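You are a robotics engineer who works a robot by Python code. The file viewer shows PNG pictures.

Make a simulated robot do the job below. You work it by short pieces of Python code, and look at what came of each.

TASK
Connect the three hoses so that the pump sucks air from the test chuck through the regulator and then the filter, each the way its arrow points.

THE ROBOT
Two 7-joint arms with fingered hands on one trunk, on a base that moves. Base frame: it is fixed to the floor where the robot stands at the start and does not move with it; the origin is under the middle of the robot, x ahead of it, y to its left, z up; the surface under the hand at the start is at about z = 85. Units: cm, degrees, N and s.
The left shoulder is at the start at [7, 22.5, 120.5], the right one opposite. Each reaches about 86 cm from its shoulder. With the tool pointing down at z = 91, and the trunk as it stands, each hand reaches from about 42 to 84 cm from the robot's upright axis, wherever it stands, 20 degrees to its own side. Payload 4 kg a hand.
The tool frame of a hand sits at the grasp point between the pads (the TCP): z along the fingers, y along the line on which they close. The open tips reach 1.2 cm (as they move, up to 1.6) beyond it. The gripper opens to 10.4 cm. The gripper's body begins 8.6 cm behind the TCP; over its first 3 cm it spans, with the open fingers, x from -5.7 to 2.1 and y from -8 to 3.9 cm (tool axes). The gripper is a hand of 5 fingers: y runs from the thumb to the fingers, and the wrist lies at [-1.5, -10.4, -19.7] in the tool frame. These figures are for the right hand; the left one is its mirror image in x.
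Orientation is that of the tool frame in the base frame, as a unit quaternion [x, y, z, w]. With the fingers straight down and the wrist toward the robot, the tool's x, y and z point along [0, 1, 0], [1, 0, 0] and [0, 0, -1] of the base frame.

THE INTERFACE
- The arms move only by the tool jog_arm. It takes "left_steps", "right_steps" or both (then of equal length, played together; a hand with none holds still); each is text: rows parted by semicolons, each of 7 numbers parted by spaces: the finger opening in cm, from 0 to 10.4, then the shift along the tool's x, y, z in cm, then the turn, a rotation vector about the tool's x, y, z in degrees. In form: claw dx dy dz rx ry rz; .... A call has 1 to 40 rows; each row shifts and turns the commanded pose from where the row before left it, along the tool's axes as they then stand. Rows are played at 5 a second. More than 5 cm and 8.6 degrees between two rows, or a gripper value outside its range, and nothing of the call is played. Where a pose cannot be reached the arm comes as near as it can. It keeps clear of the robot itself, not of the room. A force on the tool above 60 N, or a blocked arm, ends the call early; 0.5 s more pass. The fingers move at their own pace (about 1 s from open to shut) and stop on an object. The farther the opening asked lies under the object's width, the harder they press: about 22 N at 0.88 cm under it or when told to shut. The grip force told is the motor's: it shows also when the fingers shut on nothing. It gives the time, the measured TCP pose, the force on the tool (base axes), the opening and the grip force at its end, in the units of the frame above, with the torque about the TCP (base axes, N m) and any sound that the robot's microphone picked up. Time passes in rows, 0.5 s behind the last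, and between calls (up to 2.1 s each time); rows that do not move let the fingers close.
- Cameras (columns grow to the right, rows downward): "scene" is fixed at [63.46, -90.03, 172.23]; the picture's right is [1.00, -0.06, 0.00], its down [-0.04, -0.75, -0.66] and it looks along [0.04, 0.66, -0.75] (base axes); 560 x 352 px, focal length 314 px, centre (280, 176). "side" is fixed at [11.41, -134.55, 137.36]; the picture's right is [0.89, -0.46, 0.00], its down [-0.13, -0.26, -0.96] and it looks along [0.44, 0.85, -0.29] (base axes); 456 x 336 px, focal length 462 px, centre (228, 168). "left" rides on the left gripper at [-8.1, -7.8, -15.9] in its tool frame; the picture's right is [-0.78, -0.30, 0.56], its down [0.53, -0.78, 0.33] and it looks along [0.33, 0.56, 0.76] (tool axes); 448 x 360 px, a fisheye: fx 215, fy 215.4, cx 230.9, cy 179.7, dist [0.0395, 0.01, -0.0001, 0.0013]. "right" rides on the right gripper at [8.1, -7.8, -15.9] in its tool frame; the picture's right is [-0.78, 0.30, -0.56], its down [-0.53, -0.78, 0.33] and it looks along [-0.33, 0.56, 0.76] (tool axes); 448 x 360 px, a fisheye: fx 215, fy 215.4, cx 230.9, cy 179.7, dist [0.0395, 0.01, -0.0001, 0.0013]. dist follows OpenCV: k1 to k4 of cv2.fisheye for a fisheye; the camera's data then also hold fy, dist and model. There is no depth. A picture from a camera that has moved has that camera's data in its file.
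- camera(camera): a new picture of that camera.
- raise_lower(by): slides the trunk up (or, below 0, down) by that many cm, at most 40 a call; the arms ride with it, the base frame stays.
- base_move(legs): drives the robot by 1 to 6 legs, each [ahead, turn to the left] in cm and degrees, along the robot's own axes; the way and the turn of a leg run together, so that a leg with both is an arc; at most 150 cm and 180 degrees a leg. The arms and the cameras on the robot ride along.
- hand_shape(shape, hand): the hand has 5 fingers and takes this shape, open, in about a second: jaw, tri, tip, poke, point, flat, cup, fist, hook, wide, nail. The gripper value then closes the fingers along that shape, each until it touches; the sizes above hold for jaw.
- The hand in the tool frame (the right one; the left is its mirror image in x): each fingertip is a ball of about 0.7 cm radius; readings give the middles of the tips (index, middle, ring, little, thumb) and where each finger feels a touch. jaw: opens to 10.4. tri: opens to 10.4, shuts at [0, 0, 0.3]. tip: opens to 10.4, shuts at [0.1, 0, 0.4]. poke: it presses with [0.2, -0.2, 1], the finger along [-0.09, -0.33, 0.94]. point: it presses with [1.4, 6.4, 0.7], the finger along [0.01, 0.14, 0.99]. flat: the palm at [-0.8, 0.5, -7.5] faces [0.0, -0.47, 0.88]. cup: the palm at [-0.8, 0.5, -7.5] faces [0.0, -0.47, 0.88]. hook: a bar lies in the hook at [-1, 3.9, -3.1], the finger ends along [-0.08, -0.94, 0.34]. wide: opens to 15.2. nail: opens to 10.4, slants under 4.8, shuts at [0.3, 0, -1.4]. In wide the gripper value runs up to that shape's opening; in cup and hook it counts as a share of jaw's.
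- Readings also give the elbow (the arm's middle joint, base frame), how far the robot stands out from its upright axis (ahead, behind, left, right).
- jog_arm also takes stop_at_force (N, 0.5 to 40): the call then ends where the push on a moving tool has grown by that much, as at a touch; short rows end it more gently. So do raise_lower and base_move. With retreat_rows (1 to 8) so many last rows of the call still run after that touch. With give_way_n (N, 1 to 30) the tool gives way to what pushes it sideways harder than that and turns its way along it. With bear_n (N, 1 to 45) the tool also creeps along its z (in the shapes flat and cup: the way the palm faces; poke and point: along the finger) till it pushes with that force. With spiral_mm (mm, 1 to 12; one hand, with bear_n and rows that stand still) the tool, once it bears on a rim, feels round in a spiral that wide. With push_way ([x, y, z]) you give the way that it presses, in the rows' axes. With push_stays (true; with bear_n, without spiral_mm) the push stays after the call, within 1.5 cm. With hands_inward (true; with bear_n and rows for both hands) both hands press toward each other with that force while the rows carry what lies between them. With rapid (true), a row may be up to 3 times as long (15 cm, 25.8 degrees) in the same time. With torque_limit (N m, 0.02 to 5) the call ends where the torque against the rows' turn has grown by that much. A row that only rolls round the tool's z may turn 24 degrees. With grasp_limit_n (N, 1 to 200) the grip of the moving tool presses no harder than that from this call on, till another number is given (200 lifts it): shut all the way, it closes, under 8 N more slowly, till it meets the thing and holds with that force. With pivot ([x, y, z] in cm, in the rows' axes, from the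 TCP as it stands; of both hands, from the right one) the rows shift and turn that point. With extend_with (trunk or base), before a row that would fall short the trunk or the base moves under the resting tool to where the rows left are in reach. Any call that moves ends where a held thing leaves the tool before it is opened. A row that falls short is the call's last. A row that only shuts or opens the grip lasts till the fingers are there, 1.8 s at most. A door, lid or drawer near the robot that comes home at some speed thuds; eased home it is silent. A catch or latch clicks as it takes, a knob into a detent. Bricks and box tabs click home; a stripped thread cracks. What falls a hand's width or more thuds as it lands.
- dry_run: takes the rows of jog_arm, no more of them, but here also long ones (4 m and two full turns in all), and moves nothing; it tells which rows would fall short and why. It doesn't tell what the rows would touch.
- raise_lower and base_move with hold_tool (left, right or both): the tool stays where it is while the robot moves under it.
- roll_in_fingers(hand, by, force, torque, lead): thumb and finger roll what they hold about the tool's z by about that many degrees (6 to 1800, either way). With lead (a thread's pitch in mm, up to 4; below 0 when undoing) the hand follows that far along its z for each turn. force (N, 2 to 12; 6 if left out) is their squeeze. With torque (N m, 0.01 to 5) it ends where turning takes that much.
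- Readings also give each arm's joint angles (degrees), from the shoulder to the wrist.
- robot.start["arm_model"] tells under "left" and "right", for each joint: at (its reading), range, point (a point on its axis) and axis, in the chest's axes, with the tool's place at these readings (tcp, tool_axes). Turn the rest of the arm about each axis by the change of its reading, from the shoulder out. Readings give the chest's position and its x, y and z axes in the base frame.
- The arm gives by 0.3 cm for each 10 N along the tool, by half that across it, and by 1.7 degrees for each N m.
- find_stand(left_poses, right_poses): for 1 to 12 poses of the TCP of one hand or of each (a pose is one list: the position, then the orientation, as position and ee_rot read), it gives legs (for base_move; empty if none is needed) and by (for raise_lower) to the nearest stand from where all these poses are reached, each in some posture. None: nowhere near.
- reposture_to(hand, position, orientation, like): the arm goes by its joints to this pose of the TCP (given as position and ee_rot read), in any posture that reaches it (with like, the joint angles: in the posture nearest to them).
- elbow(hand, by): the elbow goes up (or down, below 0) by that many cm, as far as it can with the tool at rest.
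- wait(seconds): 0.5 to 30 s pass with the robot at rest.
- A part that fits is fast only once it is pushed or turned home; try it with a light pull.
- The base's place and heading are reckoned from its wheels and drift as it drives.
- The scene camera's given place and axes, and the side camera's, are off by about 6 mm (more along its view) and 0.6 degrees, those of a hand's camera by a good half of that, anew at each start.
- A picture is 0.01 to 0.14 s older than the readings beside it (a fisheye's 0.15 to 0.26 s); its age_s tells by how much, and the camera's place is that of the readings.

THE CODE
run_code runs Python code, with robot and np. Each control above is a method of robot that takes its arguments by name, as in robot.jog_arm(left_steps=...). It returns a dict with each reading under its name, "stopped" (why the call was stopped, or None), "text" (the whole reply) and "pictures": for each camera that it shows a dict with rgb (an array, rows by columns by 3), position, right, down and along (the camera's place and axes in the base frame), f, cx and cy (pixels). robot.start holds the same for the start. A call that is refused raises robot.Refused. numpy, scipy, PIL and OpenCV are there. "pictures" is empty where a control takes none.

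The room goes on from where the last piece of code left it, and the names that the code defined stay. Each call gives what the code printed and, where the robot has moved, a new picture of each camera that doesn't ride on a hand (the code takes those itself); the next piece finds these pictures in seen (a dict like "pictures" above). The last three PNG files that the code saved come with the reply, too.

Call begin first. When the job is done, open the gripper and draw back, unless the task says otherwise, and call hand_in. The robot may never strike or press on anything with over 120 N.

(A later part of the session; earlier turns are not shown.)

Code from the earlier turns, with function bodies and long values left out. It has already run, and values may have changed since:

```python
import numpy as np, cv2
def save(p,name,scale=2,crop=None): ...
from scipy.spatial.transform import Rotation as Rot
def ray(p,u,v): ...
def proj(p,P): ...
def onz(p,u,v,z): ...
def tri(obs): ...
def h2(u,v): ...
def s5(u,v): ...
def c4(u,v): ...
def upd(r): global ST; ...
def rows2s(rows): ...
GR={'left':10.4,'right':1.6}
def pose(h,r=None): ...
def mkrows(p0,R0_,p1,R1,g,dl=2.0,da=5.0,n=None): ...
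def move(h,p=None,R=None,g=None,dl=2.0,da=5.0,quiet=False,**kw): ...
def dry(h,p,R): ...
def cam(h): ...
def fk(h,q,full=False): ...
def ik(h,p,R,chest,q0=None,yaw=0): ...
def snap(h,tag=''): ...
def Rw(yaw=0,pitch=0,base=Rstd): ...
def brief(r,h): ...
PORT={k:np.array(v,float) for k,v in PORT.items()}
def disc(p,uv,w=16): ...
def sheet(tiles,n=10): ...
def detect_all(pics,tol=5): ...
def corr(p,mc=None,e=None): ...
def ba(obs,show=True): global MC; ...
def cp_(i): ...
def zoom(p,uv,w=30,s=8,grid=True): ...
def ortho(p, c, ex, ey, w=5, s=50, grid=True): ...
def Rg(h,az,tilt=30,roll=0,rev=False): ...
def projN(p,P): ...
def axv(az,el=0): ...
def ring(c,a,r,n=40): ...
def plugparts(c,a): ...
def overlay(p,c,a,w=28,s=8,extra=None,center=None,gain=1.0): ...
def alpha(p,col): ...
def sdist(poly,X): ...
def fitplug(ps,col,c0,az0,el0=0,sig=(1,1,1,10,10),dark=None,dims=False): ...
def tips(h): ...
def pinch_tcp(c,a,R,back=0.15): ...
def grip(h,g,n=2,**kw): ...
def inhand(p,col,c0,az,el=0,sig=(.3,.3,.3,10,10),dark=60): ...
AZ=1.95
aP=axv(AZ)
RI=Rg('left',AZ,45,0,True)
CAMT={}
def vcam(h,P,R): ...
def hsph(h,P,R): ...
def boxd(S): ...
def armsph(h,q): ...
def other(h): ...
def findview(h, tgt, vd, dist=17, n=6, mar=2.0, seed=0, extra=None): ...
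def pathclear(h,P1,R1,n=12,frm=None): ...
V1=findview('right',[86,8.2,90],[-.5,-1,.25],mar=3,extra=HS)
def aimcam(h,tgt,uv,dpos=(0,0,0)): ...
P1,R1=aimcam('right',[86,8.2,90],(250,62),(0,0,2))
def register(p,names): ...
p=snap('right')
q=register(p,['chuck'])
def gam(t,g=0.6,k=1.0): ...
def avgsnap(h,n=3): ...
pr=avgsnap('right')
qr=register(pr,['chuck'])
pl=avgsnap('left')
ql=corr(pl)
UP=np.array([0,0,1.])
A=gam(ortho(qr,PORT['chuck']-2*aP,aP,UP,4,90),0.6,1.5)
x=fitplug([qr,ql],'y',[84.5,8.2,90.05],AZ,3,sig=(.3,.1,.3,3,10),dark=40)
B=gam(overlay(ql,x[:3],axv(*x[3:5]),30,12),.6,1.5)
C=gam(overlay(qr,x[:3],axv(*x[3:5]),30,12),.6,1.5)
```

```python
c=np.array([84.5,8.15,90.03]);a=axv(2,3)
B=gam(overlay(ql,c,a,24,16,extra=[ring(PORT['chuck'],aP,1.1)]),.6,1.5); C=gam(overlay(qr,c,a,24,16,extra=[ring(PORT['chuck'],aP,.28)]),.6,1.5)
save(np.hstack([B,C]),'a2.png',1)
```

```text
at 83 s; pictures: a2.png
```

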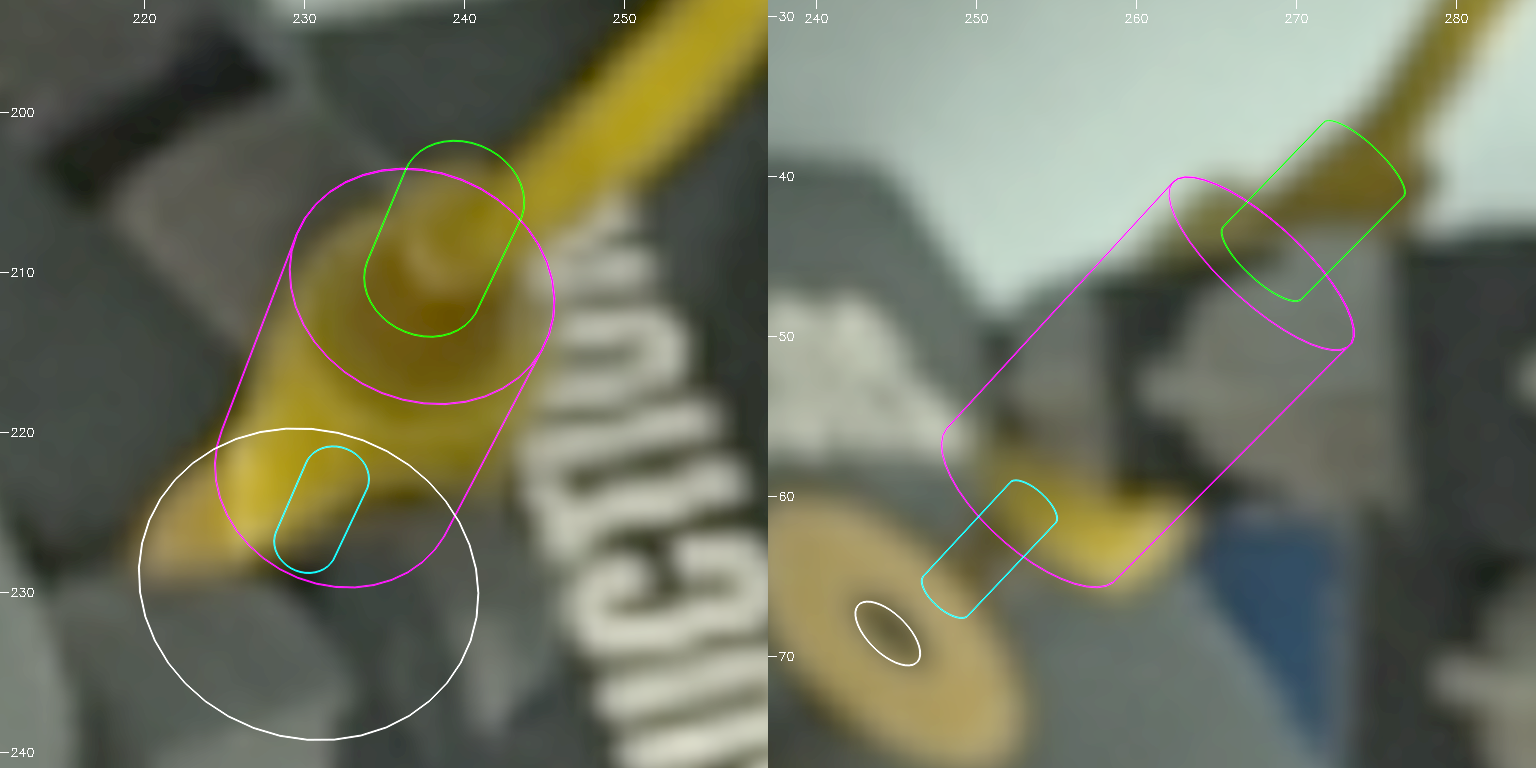

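```python
def rel(h,d,dl=0.2,rot=None,**kw):
    P,R=pose(h); R1=R if rot is None else Rot.from_rotvec(np.radians(rot)).as_matrix()@R
    rows=mkrows(P,R,P+np.array(d,float),R1,GR[h],dl,3)
    r=upd(robot.jog_arm(**{h+'_steps':rows2s(rows)},**kw)); brief(r,h); return r
rel('left',[0,-.13,-.08])
r=rel('left',aP*1.1,dl=0.1,stop_at_force=3)
pr=avgsnap('right'); pl=avgsnap('left'); ql=corr(pl)
qr2=dict(qr);qr2['rgb']=pr['rgb']
A=gam(ortho(qr2,PORT['chuck']-2*aP,aP,UP,4,90),0.6,1.5)
save(np.hstack([A,gam(zoom(ql,(235,215),30,12),.6,1.5)]),'a.png',1)
```

```text
left p [84.24, 8.08, 90.37] F [-0.5, 0.1, -0.1] T [0.0, 0.01, 0.0] w 1.29 gf 10.2 q [81, 27, -118, 73, 40, -3, -6] elb [51.69, 35.91, 122.01] stopped: None
   > left_touch: [[-0.06, 0.7, 0.46], -, -, -, [-0.16, -0.8, 0.41]]
left p [84.92, 8.08, 90.43] F [-1.0, -0.6, -0.6] T [0.0, -0.01, 0.01] w 1.18 gf 19.9 q [82, 26, -120, 71, 41, -1, -5] elb [52.23, 35.13, 122.24] stopped: stopped in row 12 (left hand): the force on the tool changed by as much as was asked; the commanded pose now lies on the row's line, as far along as the tool got
   > left_touch: [[-0.12, 0.59, 0.3], -, -, -, [-0.08, -0.83, 0.27]]
   > stopped in row 12 (left hand): the force on the tool changed by as much as was asked; the commanded pose now lies on the row's line, as far along as the tool got
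at 86 s; pictures: scene, side, a.png
```

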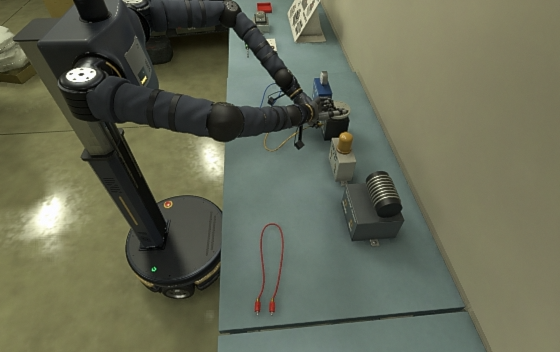

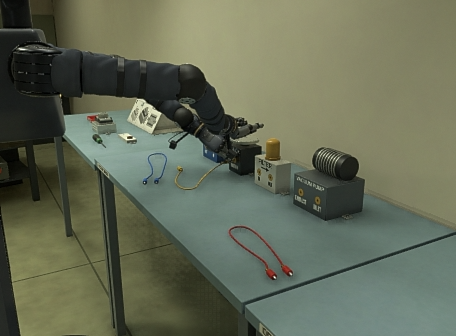

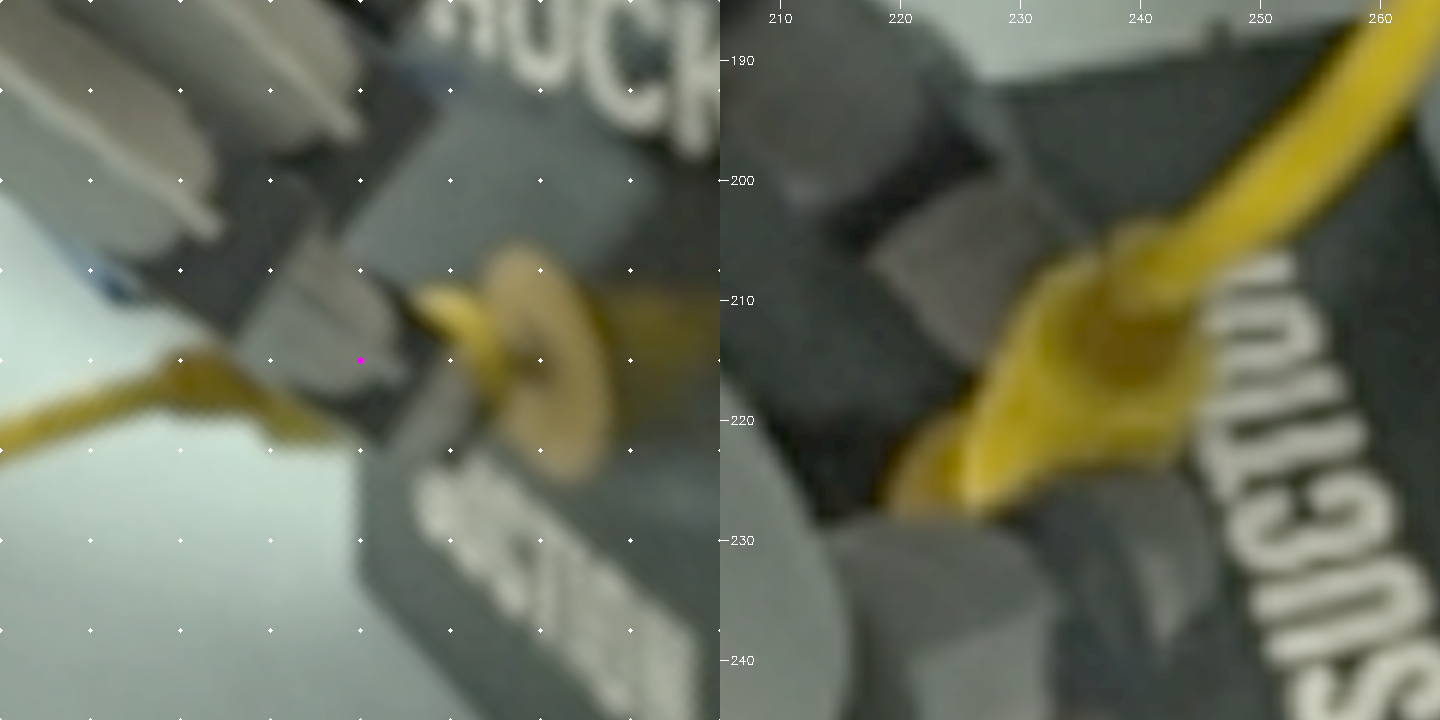

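```python
r=rel('left',aP*0.9,dl=0.1,stop_at_force=8)
def look2(port='chuck',hh='left',name='a.png'):
    pr=avgsnap(other(hh)); pl=avgsnap(hh)
    q=dict(qr);q['rgb']=pr['rgb']
    A=gam(ortho(q,PORT[port]-2*aP,aP,UP,4,90),0.6,1.5)
    save(np.hstack([A,gam(zoom(pl,(235 if hh=='left' else 222,215),30,12),.6,1.5)]),name,1)
look2()
```

```text
left p [85.16, 8.12, 90.51] F [-2.1, -0.5, -0.4] T [-0.01, -0.02, 0.02] w 1.26 gf 22.5 q [83, 25, -122, 70, 42, 0, -4] elb [51.87, 34.74, 122.76] stopped: stopped in row 9 (left hand): the force on the tool changed by as much as was asked; the commanded pose now lies on the row's line, as far along as the tool got
   > left_touch: [[-0.19, 0.62, 0.38], -, -, -, [-0.23, -0.81, 0.25]]
   > stopped in row 9 (left hand): the force on the tool changed by as much as was asked; the commanded pose now lies on the row's line, as far along as the tool got
at 88 s; pictures: scene, side, a.png
```

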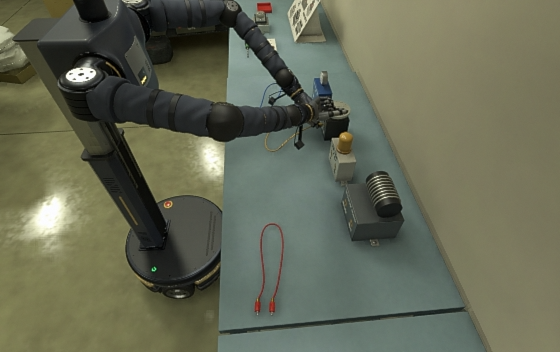

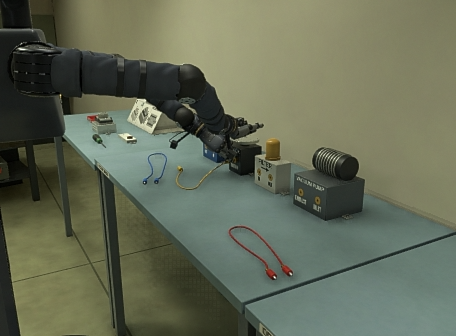

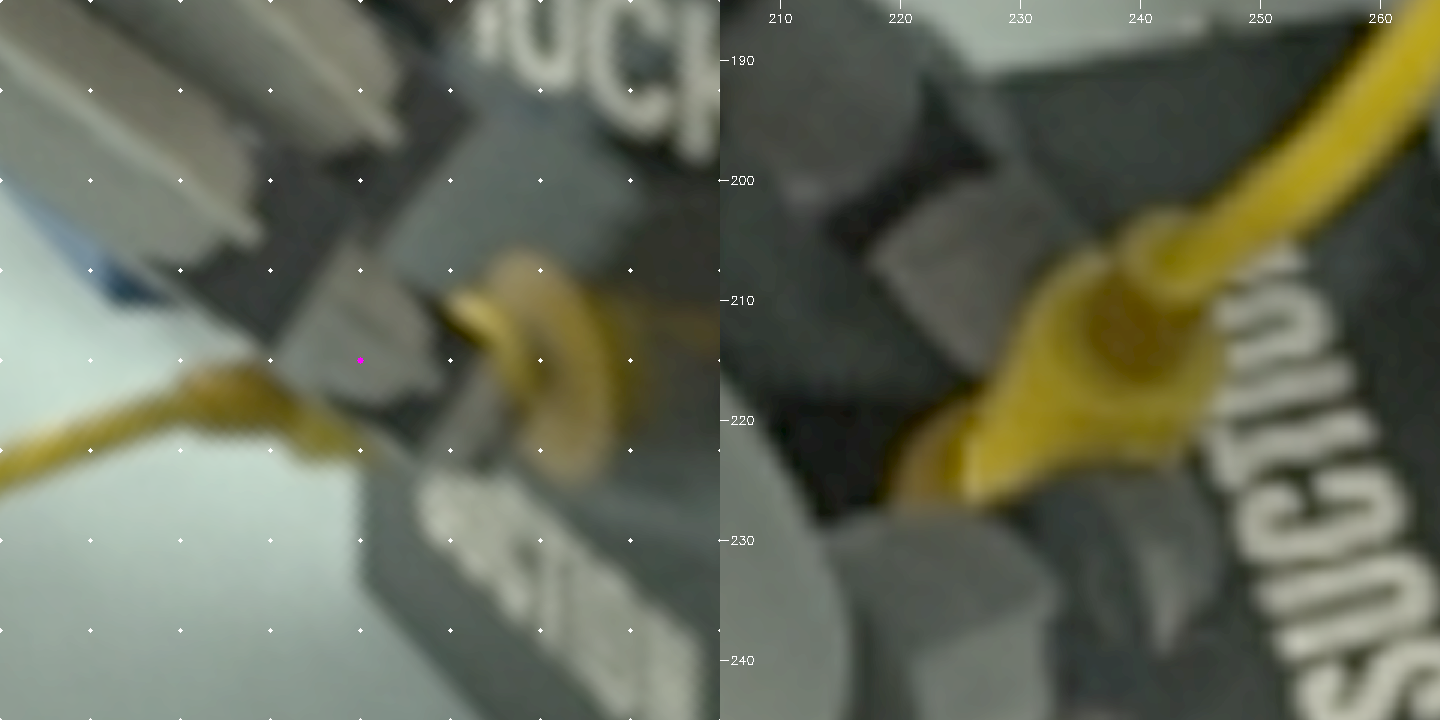

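```python
rel('left',[0,0,.17])
r=rel('left',aP*0.9,dl=0.1,stop_at_force=15)
look2()
```

```text
left p [85.13, 8.01, 90.34] F [-3.9, 0.3, 0.0] T [0.01, 0.04, 0.02] w 1.26 gf 21.8 q [84, 25, -122, 70, 42, 0, -4] elb [52.39, 34.57, 122.77] stopped: None
   > left_touch: [[-0.23, 0.64, 0.47], -, -, -, [-0.18, -0.85, 0.29]]
left p [85.63, 7.95, 90.58] F [-9.4, -0.7, 1.6] T [0.01, 0.06, 0.04] w 1.29 gf 21.8 q [85, 23, -125, 68, 43, 2, -3] elb [52.72, 33.9, 123.63] stopped: None
   > left_touch: [[-0.2, 0.62, 0.26], -, -, -, [-0.27, -0.68, 0.35]]
   > heard: snap
at 91 s; pictures: scene, side, a.png
```

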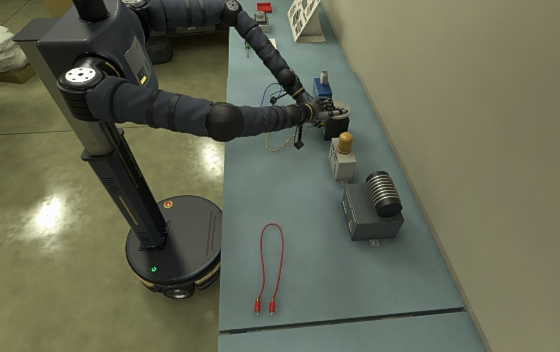

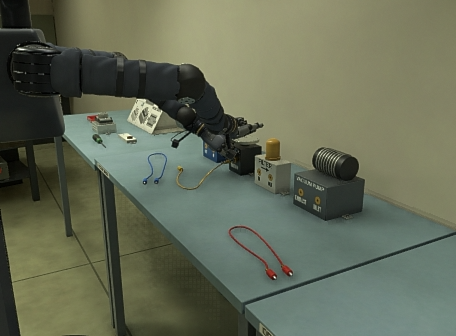

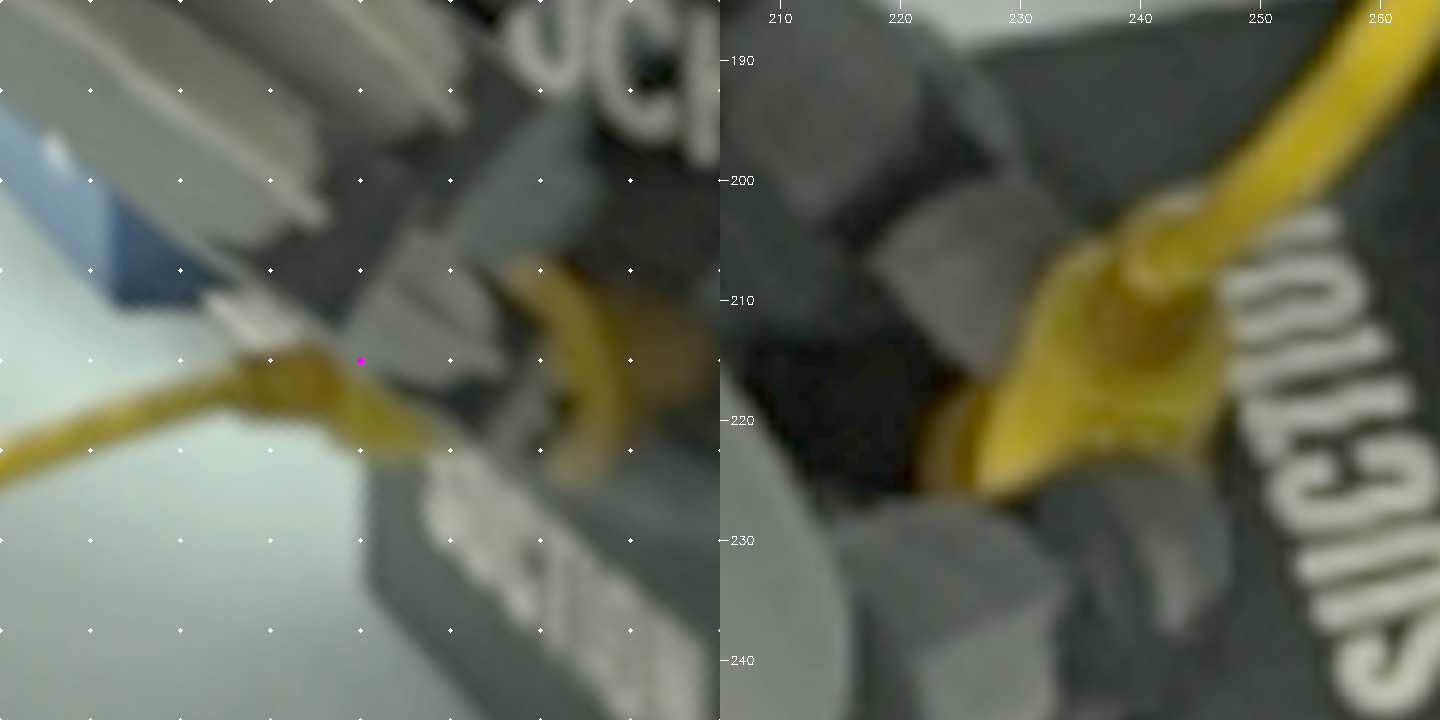

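```python
r=rel('left',aP*0.15,dl=0.1)
r=rel('left',-aP*0.5,dl=0.1)
r=upd(robot.wait(seconds=0.6));brief(r,'left')
r=rel('left',-aP*0.2,dl=0.1)
r=upd(robot.wait(seconds=0.6));brief(r,'left')
look2()
```

```text
left p [85.86, 8.15, 90.66] F [-11.4, 0.5, 0.1] T [0.03, 0.1, 0.02] w 1.29 gf 22.3 q [85, 23, -125, 67, 43, 3, -2] elb [52.81, 33.48, 123.69] stopped: None
   > left_touch: [[-0.23, 0.68, 0.29], -, -, -, [-0.23, -0.81, 0.28]]
left p [85.71, 8.16, 90.47] F [-3.8, -0.3, 1.2] T [0.0, 0.01, 0.0] w 1.28 gf 21.8 q [84, 24, -124, 68, 43, 2, -3] elb [52.74, 33.85, 123.13] stopped: None
   > left_touch: [[-0.19, 0.54, 0.35], -, -, -, [-0.13, -0.76, 0.22]]
left p [85.71, 8.16, 90.47] F [-3.45, -0.52, 1.25] T [-0.06, 0.05, 0.04] w 1.28 gf 21.6 q [84, 24, -124, 68, 43, 2, -3] elb [52.74, 33.85, 123.13] stopped: None
   > left_touch: [[-0.18, 0.62, 0.43], -, -, -, [-0.16, -0.83, 0.36]]
left p [85.57, 8.14, 90.46] F [-1.4, 0.9, 0.6] T [0.0, 0.02, 0.03] w 1.29 gf 11.6 q [84, 24, -123, 69, 43, 1, -4] elb [52.62, 34.41, 122.92] stopped: None
   > left_touch: [[-0.2, 0.69, 0.39], -, -, -, [0.01, -0.84, 0.36]]
left p [85.56, 8.13, 90.47] F [-0.75, -0.19, -0.05] T [0.03, 0.05, 0.04] w 1.3 gf 9.8 q [84, 24, -123, 69, 43, 1, -4] elb [52.62, 34.41, 122.92] stopped: None
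   > left_touch: [[-0.17, 0.57, 0.36], -, -, -, [0.0, -0.78, 0.37]]
at 95 s; pictures: scene, side, a.png
```

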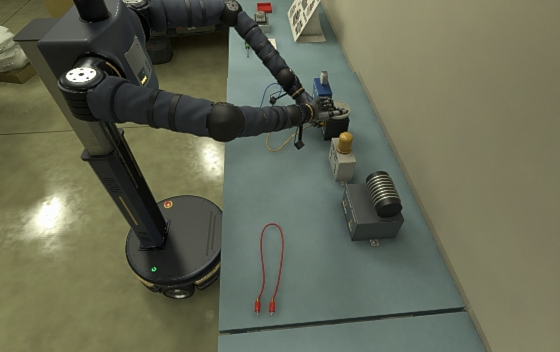

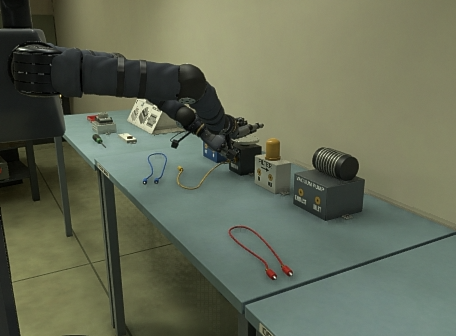

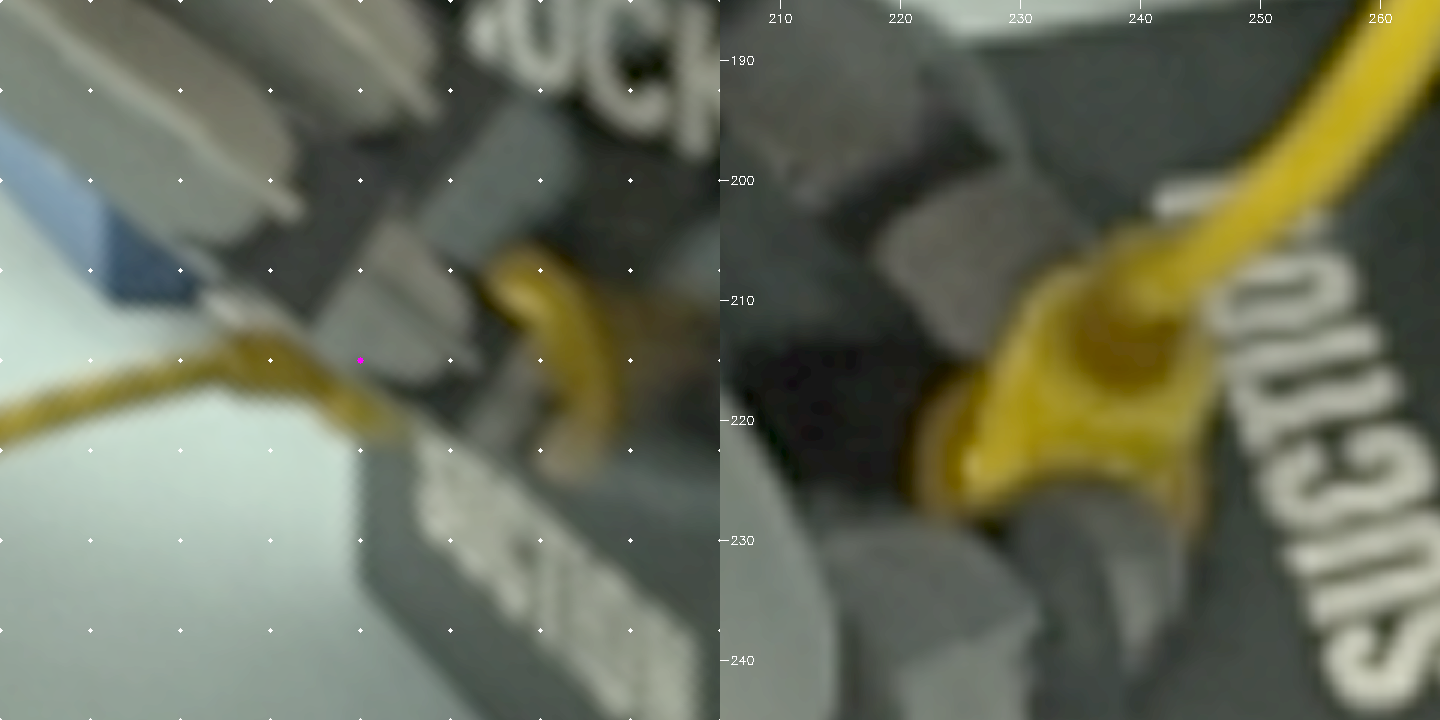

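```python
r=rel('left',-aP*0.27,dl=0.1)
r=upd(robot.wait(seconds=0.6));brief(r,'left')
look2(name='a0.png')
r=rel('left',aP*0.3,dl=0.1)
grip('left',3.2,3)
r=rel('left',-aP*3+UP*3.5,dl=0.5)
look2(name='a1.png')
```

```text
left p [85.62, 8.21, 90.64] F [3.7, -0.4, -0.1] T [-0.05, -0.01, 0.0] w 1.19 gf 14.4 q [84, 24, -123, 69, 42, 1, -4] elb [52.44, 34.72, 122.75] stopped: None
   > left_touch: [[-0.24, 0.7, 0.37], -, -, -, [-0.04, -0.74, 0.32]]
left p [85.61, 8.23, 90.61] F [2.97, -0.48, 0.5] T [0.0, 0.0, -0.02] w 1.15 gf 21.9 q [84, 24, -123, 69, 42, 1, -4] elb [52.44, 34.72, 122.75] stopped: None
   > left_touch: [[-0.18, 0.61, 0.36], -, -, -, [-0.02, -0.72, 0.39]]
left p [85.57, 8.11, 90.51] F [0.7, 0.8, 3.5] T [0.0, 0.0, 0.0] w 0.95 gf 17.3 q [84, 24, -123, 69, 43, 1, -3] elb [52.45, 34.4, 123.19] stopped: None
   > left_touch: [[-0.43, 0.69, 0.45], -, -, -, [-0.11, -0.63, 0.42]]
left p [85.64, 8.16, 90.39] F [-0.31, 0.29, 0.83] T [0.01, -0.01, -0.01] w 3.42 gf 0.1 q [84, 24, -124, 68, 43, 1, -3] elb [52.41, 34.22, 123.13] stopped: None
left p [82.77, 8.04, 94.1] F [-0.4, 0.6, -0.3] T [0.04, -0.05, -0.01] w 3.42 gf 0.0 q [86, 30, -118, 81, 40, -7, -4] elb [51.26, 37.86, 124.56] stopped: None
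at 102 s; pictures: scene, side, a0.png, a1.png
```

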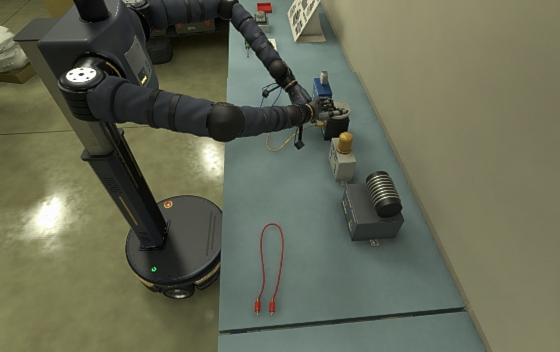

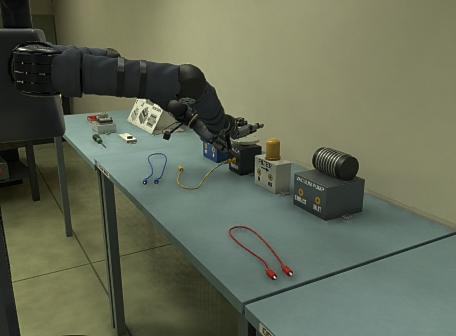

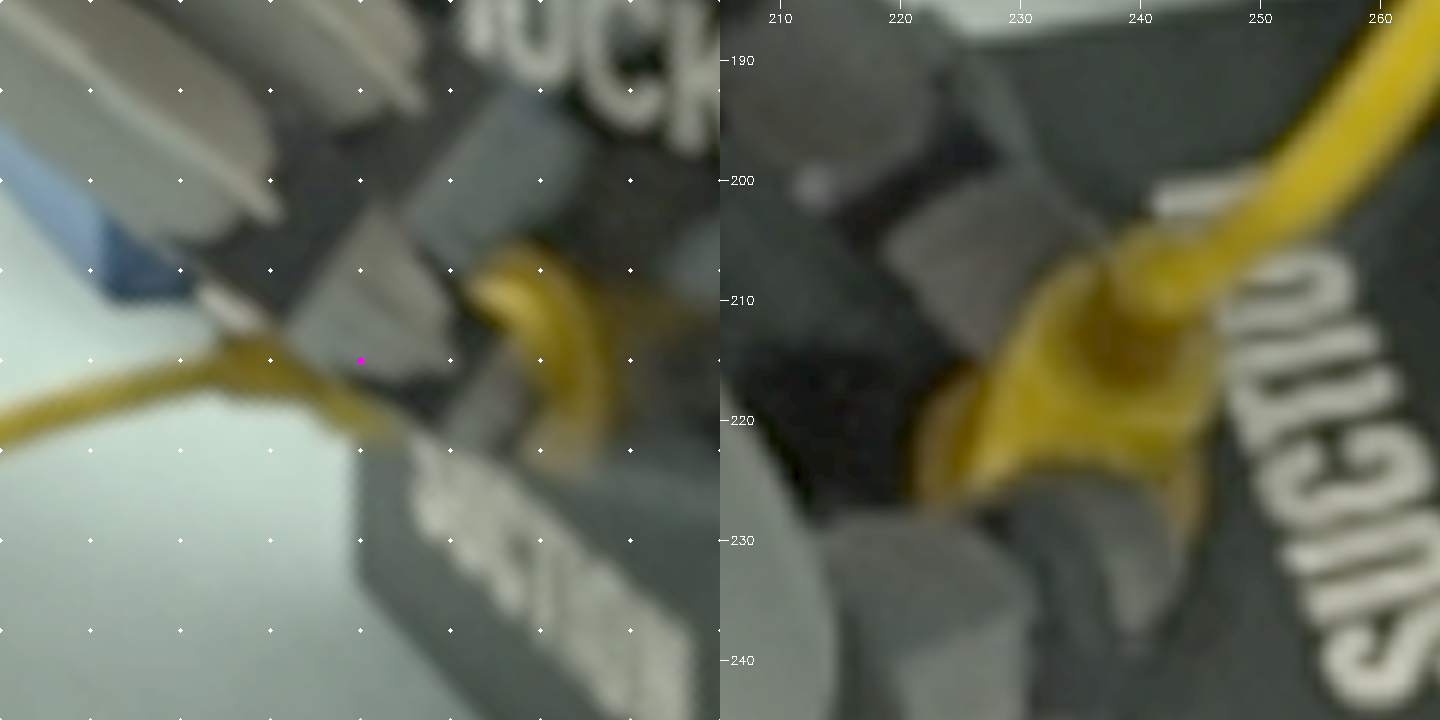

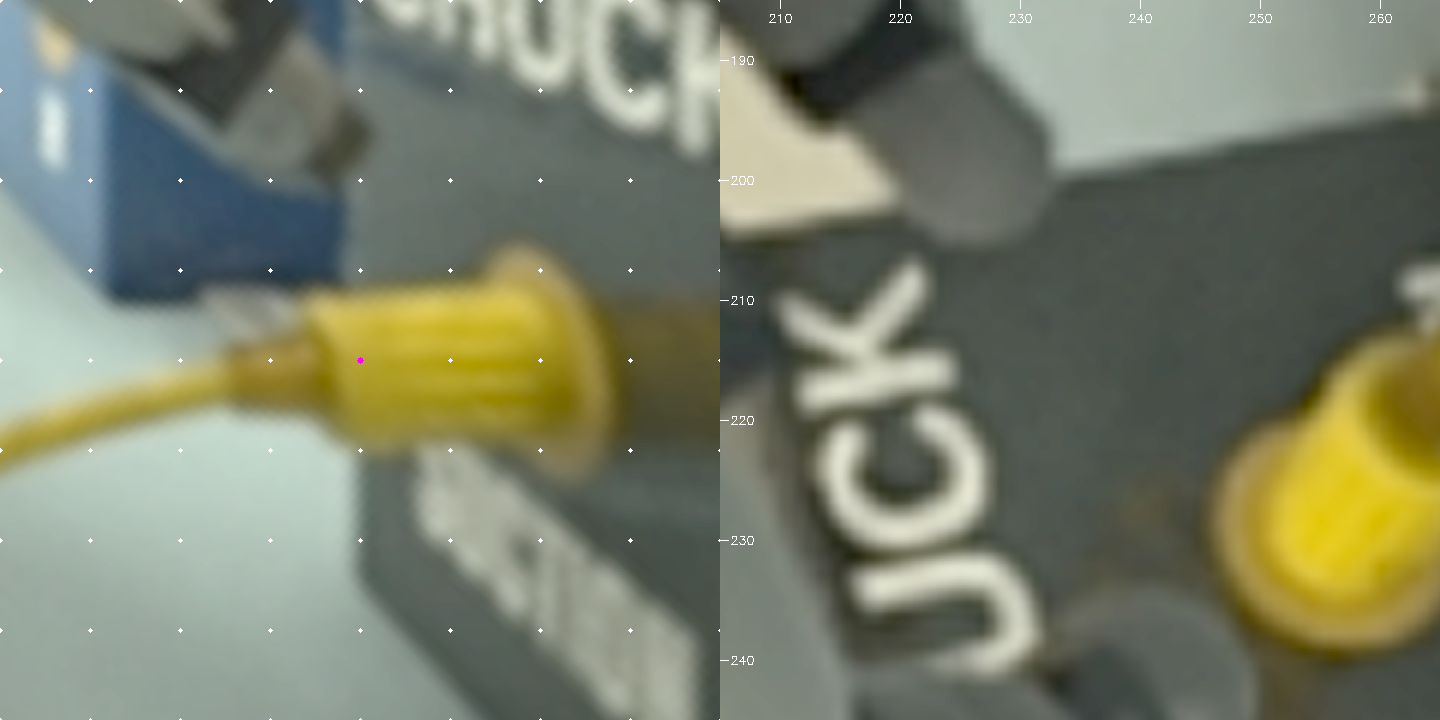

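```python
Pr,Rr_=pose('right')
move('right',Pr+[-10,-12,6],dl=1.5)
move('left',[76,14,98],Rg('left',45,30,0,True))
move('left',[70,30,96],Rw(0,0)); pa=snap('left')
move('left',[70,21,91],Rg('left',87,45,0,True)); pb=snap('left')
save(pa,'a.png',2);save(pb,'b.png',2)
```

```text
right p [81.37, -12.4, 109.1] F [-0.2, -0.1, 0.5] T [0.02, -0.01, 0.02] w 3.36 gf 0.0 q [97, 44, -125, 105, -30, -28, 12] elb [47.03, -44.21, 130.08] stopped: None
   err [-0.09 -0.08  0.25] [0. 0. 0.]
left p [76.03, 13.91, 97.84] F [0.1, -0.6, 0.0] T [0.01, 0.0, 0.0] w 3.42 gf 0.1 q [77, 40, -95, 103, 33, -57, 27] elb [47.63, 41.88, 121.5] stopped: None
   err [ 0.03 -0.09 -0.16] [-0.08  0.09  0.17]
left p [69.9, 30.06, 96.16] F [0.3, 0.2, 0.6] T [0.05, -0.03, 0.02] w 3.42 gf 0.0 q [69, 65, -86, 109, 46, -55, 58] elb [36.66, 51.7, 122.5] stopped: None
   err [-0.1   0.06  0.16] [0.08 0.08 0.08]
left p [70.13, 20.83, 91.01] F [0.0, -0.4, 0.2] T [0.03, -0.05, -0.01] w 3.42 gf 0.1 q [69, 28, -102, 98, 18, -99, 61] elb [49.78, 36.33, 116.55] stopped: None
   err [ 0.13 -0.17  0.01] [ 0.18 -0.19 -0.15]
at 113 s; pictures: scene, side, a.png, b.png
```

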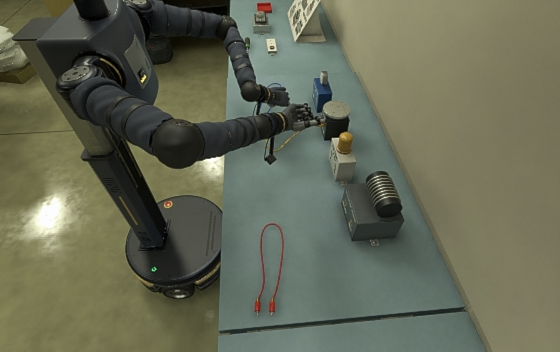

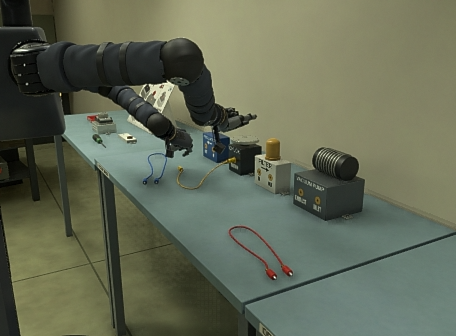

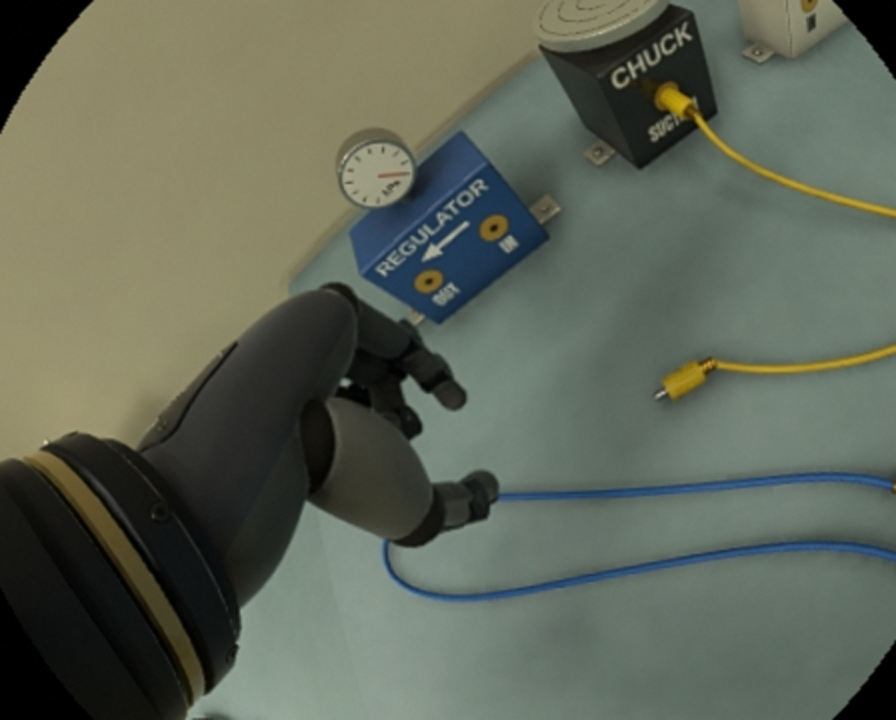

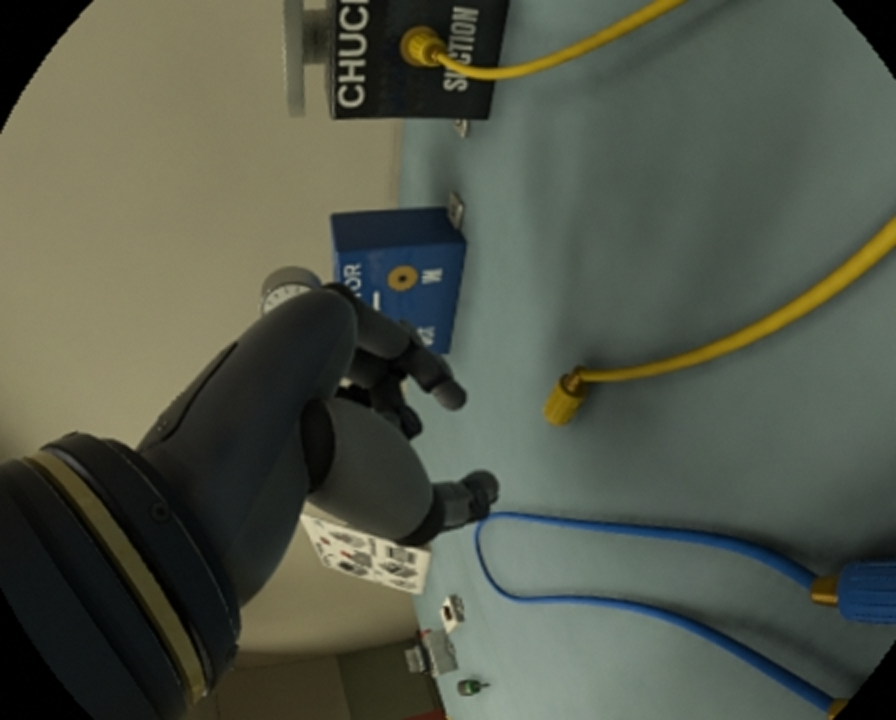

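```python
qa,qb=corr(pa),corr(pb)
c0=onz(qa,*h2(686,380),85.8); t0=onz(qa,*h2(657,397),85.8); az0=np.degrees(np.arctan2(*(t0-c0)[1::-1])); print(c0,az0)
xB=fitplug([qa,qb],'y',c0,az0,0,sig=(1,1,.05,10,1)); print(xB)
save(np.hstack([overlay(q,xB[:3],axv(*xB[3:5]),gain=1.3) for q in (qa,qb)]),'a.png',1)
def descend(h,x,rev=True,tilt=45,g=2.7,back=0.2):
    R=Rg(h,x[3],tilt,0,rev); c=np.array([x[0],x[1],85.82]); T=pinch_tcp(c,axv(x[3]),R,back)
    move(h,T+[0,0,4],R,g=g,quiet=True); move(h,T+[0,0,1.8],R,quiet=True)
    r=move(h,T+[0,0,-0.4],R,dl=0.15,stop_at_force=2); print(tips(h)); return snap(h)
p=descend('left',xB)
save(gam(overlay(corr(p),xB[:3],axv(*xB[3:5]),45,8),.7),'b.png',1)
```

```text
[70.52 19.97 85.8 ] 88.42935690142038
[70.56 20.17 85.77 89.32  1.3 ]
left p [70.57, 19.73, 86.15] F [0.4, -0.4, 0.2] T [-0.01, -0.01, 0.03] w 2.83 gf 0.1 q [64, 22, -103, 87, 17, -96, 64] elb [49.83, 33.18, 113.84] stopped: stopped in row 16 (left hand): the force on the tool changed by as much as was asked; the commanded pose now lies on the row's line, as far along as the tool got
   > left_touch: [[-0.28, 2.26, 1.26], -, -, -, -]
   > stopped in row 16 (left hand): the force on the tool changed by as much as was asked; the commanded pose now lies on the row's line, as far along as the tool got
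   err [-0.04  0.01  0.49] [0.33 0.14 0.13]
(array([72.54, 20.  , 85.85]), array([68.32, 19.94, 85.92]))
at 118 s; pictures: scene, side, a.png, b.png
```

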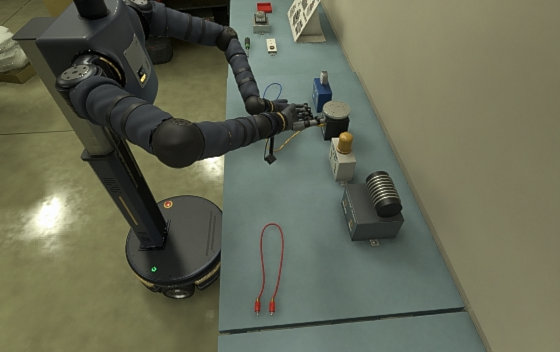

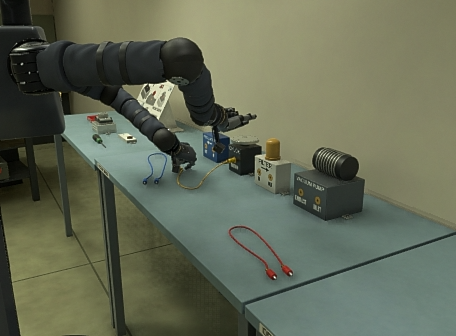

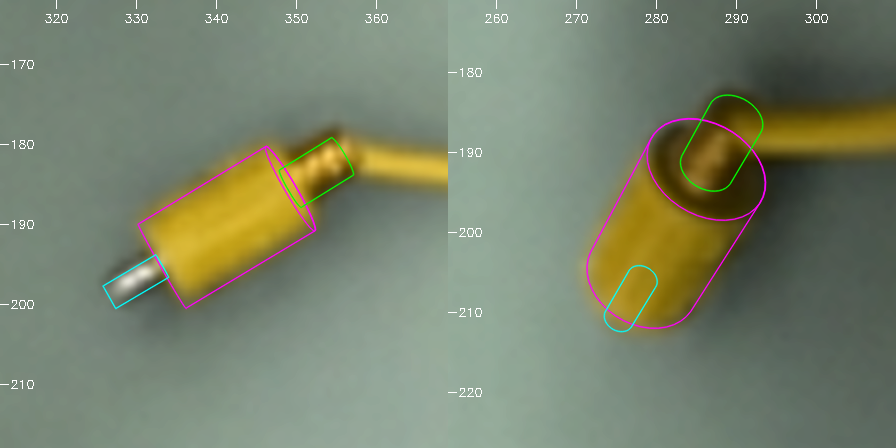

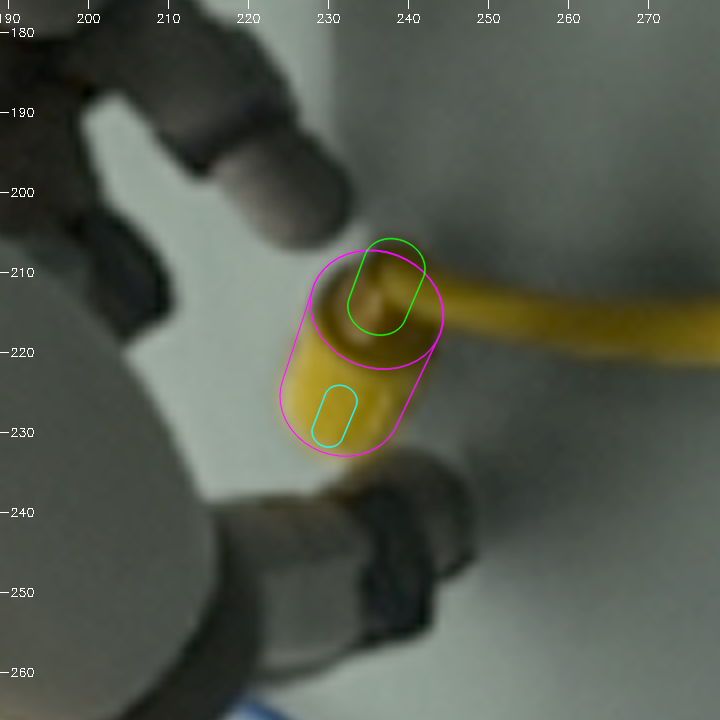

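```python
def pinch_lift(h,dz=4):
    grip(h,1.9); r=grip(h,0.3,3); p1=snap(h); r=rel(h,[0,0,dz],dl=0.6); print(r[h+'_fingertips']); return p1,snap(h)
p1,p2=pinch_lift('left')
move('left',[75,22,91],Rg('left',48,45,0,True),dl=1,da=4)
PT=PORT['regIN']
r=move('left',PT-aP*6.5+[0,-.05,.4],RI,dl=1,da=4); print(r['left_fingertips'])
p3=snap('left')
save(np.hstack([gam(zoom(p,(235,215),30,8),.7,1.2) for p in (p1,p2,p3)]),'a.png',1); save(p3,'b.png',2)
V=findview('right',PT-aP*1.5,[-.6,-1,.3],mar=3,extra=np.array([[x,y,z,2] for x,y,z in [(84,8,90),(79,7,88),(74,5,86.5),(70,5,86)]],float)); print(pathclear('right',*V[:2]),dry('right',*V[:2])[:300])
```

```text
left p [70.58, 19.72, 86.18] F [-0.13, -0.25, 0.74] T [0.01, -0.02, 0.02] w 1.54 gf 2.2 q [64, 22, -103, 87, 17, -96, 64] elb [49.83, 33.18, 113.84] stopped: None
   > left_touch: [[-0.23, 0.87, 0.69], -, -, -, [-0.1, -0.8, 0.27]]
left p [70.53, 19.57, 86.18] F [0.3, 0.17, 1.8] T [0.02, -0.01, 0.03] w 1.28 gf 21.8 q [64, 22, -103, 87, 16, -96, 64] elb [49.83, 33.18, 113.84] stopped: None
   > left_touch: [[-0.28, 0.74, 0.43], -, -, -, [-0.01, -0.75, 0.29]]
left p [70.6, 19.85, 90.14] F [0.0, 0.4, -0.3] T [-0.02, -0.01, 0.02] w 1.18 gf 22.1 q [67, 25, -101, 93, 18, -100, 61] elb [49.96, 34.38, 115.52] stopped: None
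   > left_touch: [[-0.2, 0.7, 0.44], -, -, -, [-0.2, -0.74, 0.31]]
[[-0.28, 1.07, 0.3], [0.92, -0.24, -5.95], [2.47, -0.33, -6.45], [3.71, -0.47, -6.96], [-0.2, -1.34, 0.19]]
left p [74.96, 21.86, 90.99] F [0.6, 0.0, -0.2] T [-0.03, 0.0, -0.02] w 1.18 gf 21.8 q [75, 43, -111, 103, 5, -58, 44] elb [46.16, 43.75, 120.57] stopped: None
   > left_touch: [[-0.24, 0.7, 0.35], -, -, -, [-0.2, -0.74, 0.27]]
   err [-0.04 -0.14 -0.01] [-0.15 -0.11 -0.05]
left p [80.11, 24.69, 90.55] F [-0.7, 0.4, 0.1] T [0.04, -0.05, 0.0] w 1.18 gf 22.6 q [79, 50, -115, 79, -6, 11, 28] elb [44.15, 46.65, 122.89] stopped: None
   > left_touch: [[-0.14, 0.69, 0.43], -, -, -, [-0.11, -0.85, 0.33]]
   err [ 0.01 -0.02  0.1 ] [-0.13 -0.18 -0.14]
[[-0.28, 1.07, 0.3], [0.92, -0.24, -5.95], [2.47, -0.33, -6.45], [3.71, -0.47, -6.96], [-0.12, -1.3, 0.26]]
cost [np.float64(0.8), np.float64(1.4), np.float64(2.3), np.float64(4.8), np.float64(4.9), np.float64(10.4)] q [ 66.  -3. -93.  51. -61. -25.  39.] P [ 89.07  16.03 104.78] cam [73.94  7.23 95.5 ] dist 21.6 uv [174.44  38.99] clear 5.0 z [1.   0.03 0.08] x [ 0.08 -0.05 -1.  ]
(array([8.4, 7.8, 7.7, 7.8, 8.4, 7.9, 7.3, 6.8, 6.2, 5.8, 5.6, 5. ]), np.float64(4.0)) every row is in reach
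right fingertips at the last pose, as now bent (base frame): [[89.4, 18.4, 104.7], [84.3, 15.5, 105.4], [83.4, 15.2, 107.0], [82.7, 15.2, 108.1], [89.4, 13.5, 105.0]]
at 128 s; pictures: scene, side, a.png, b.png
```

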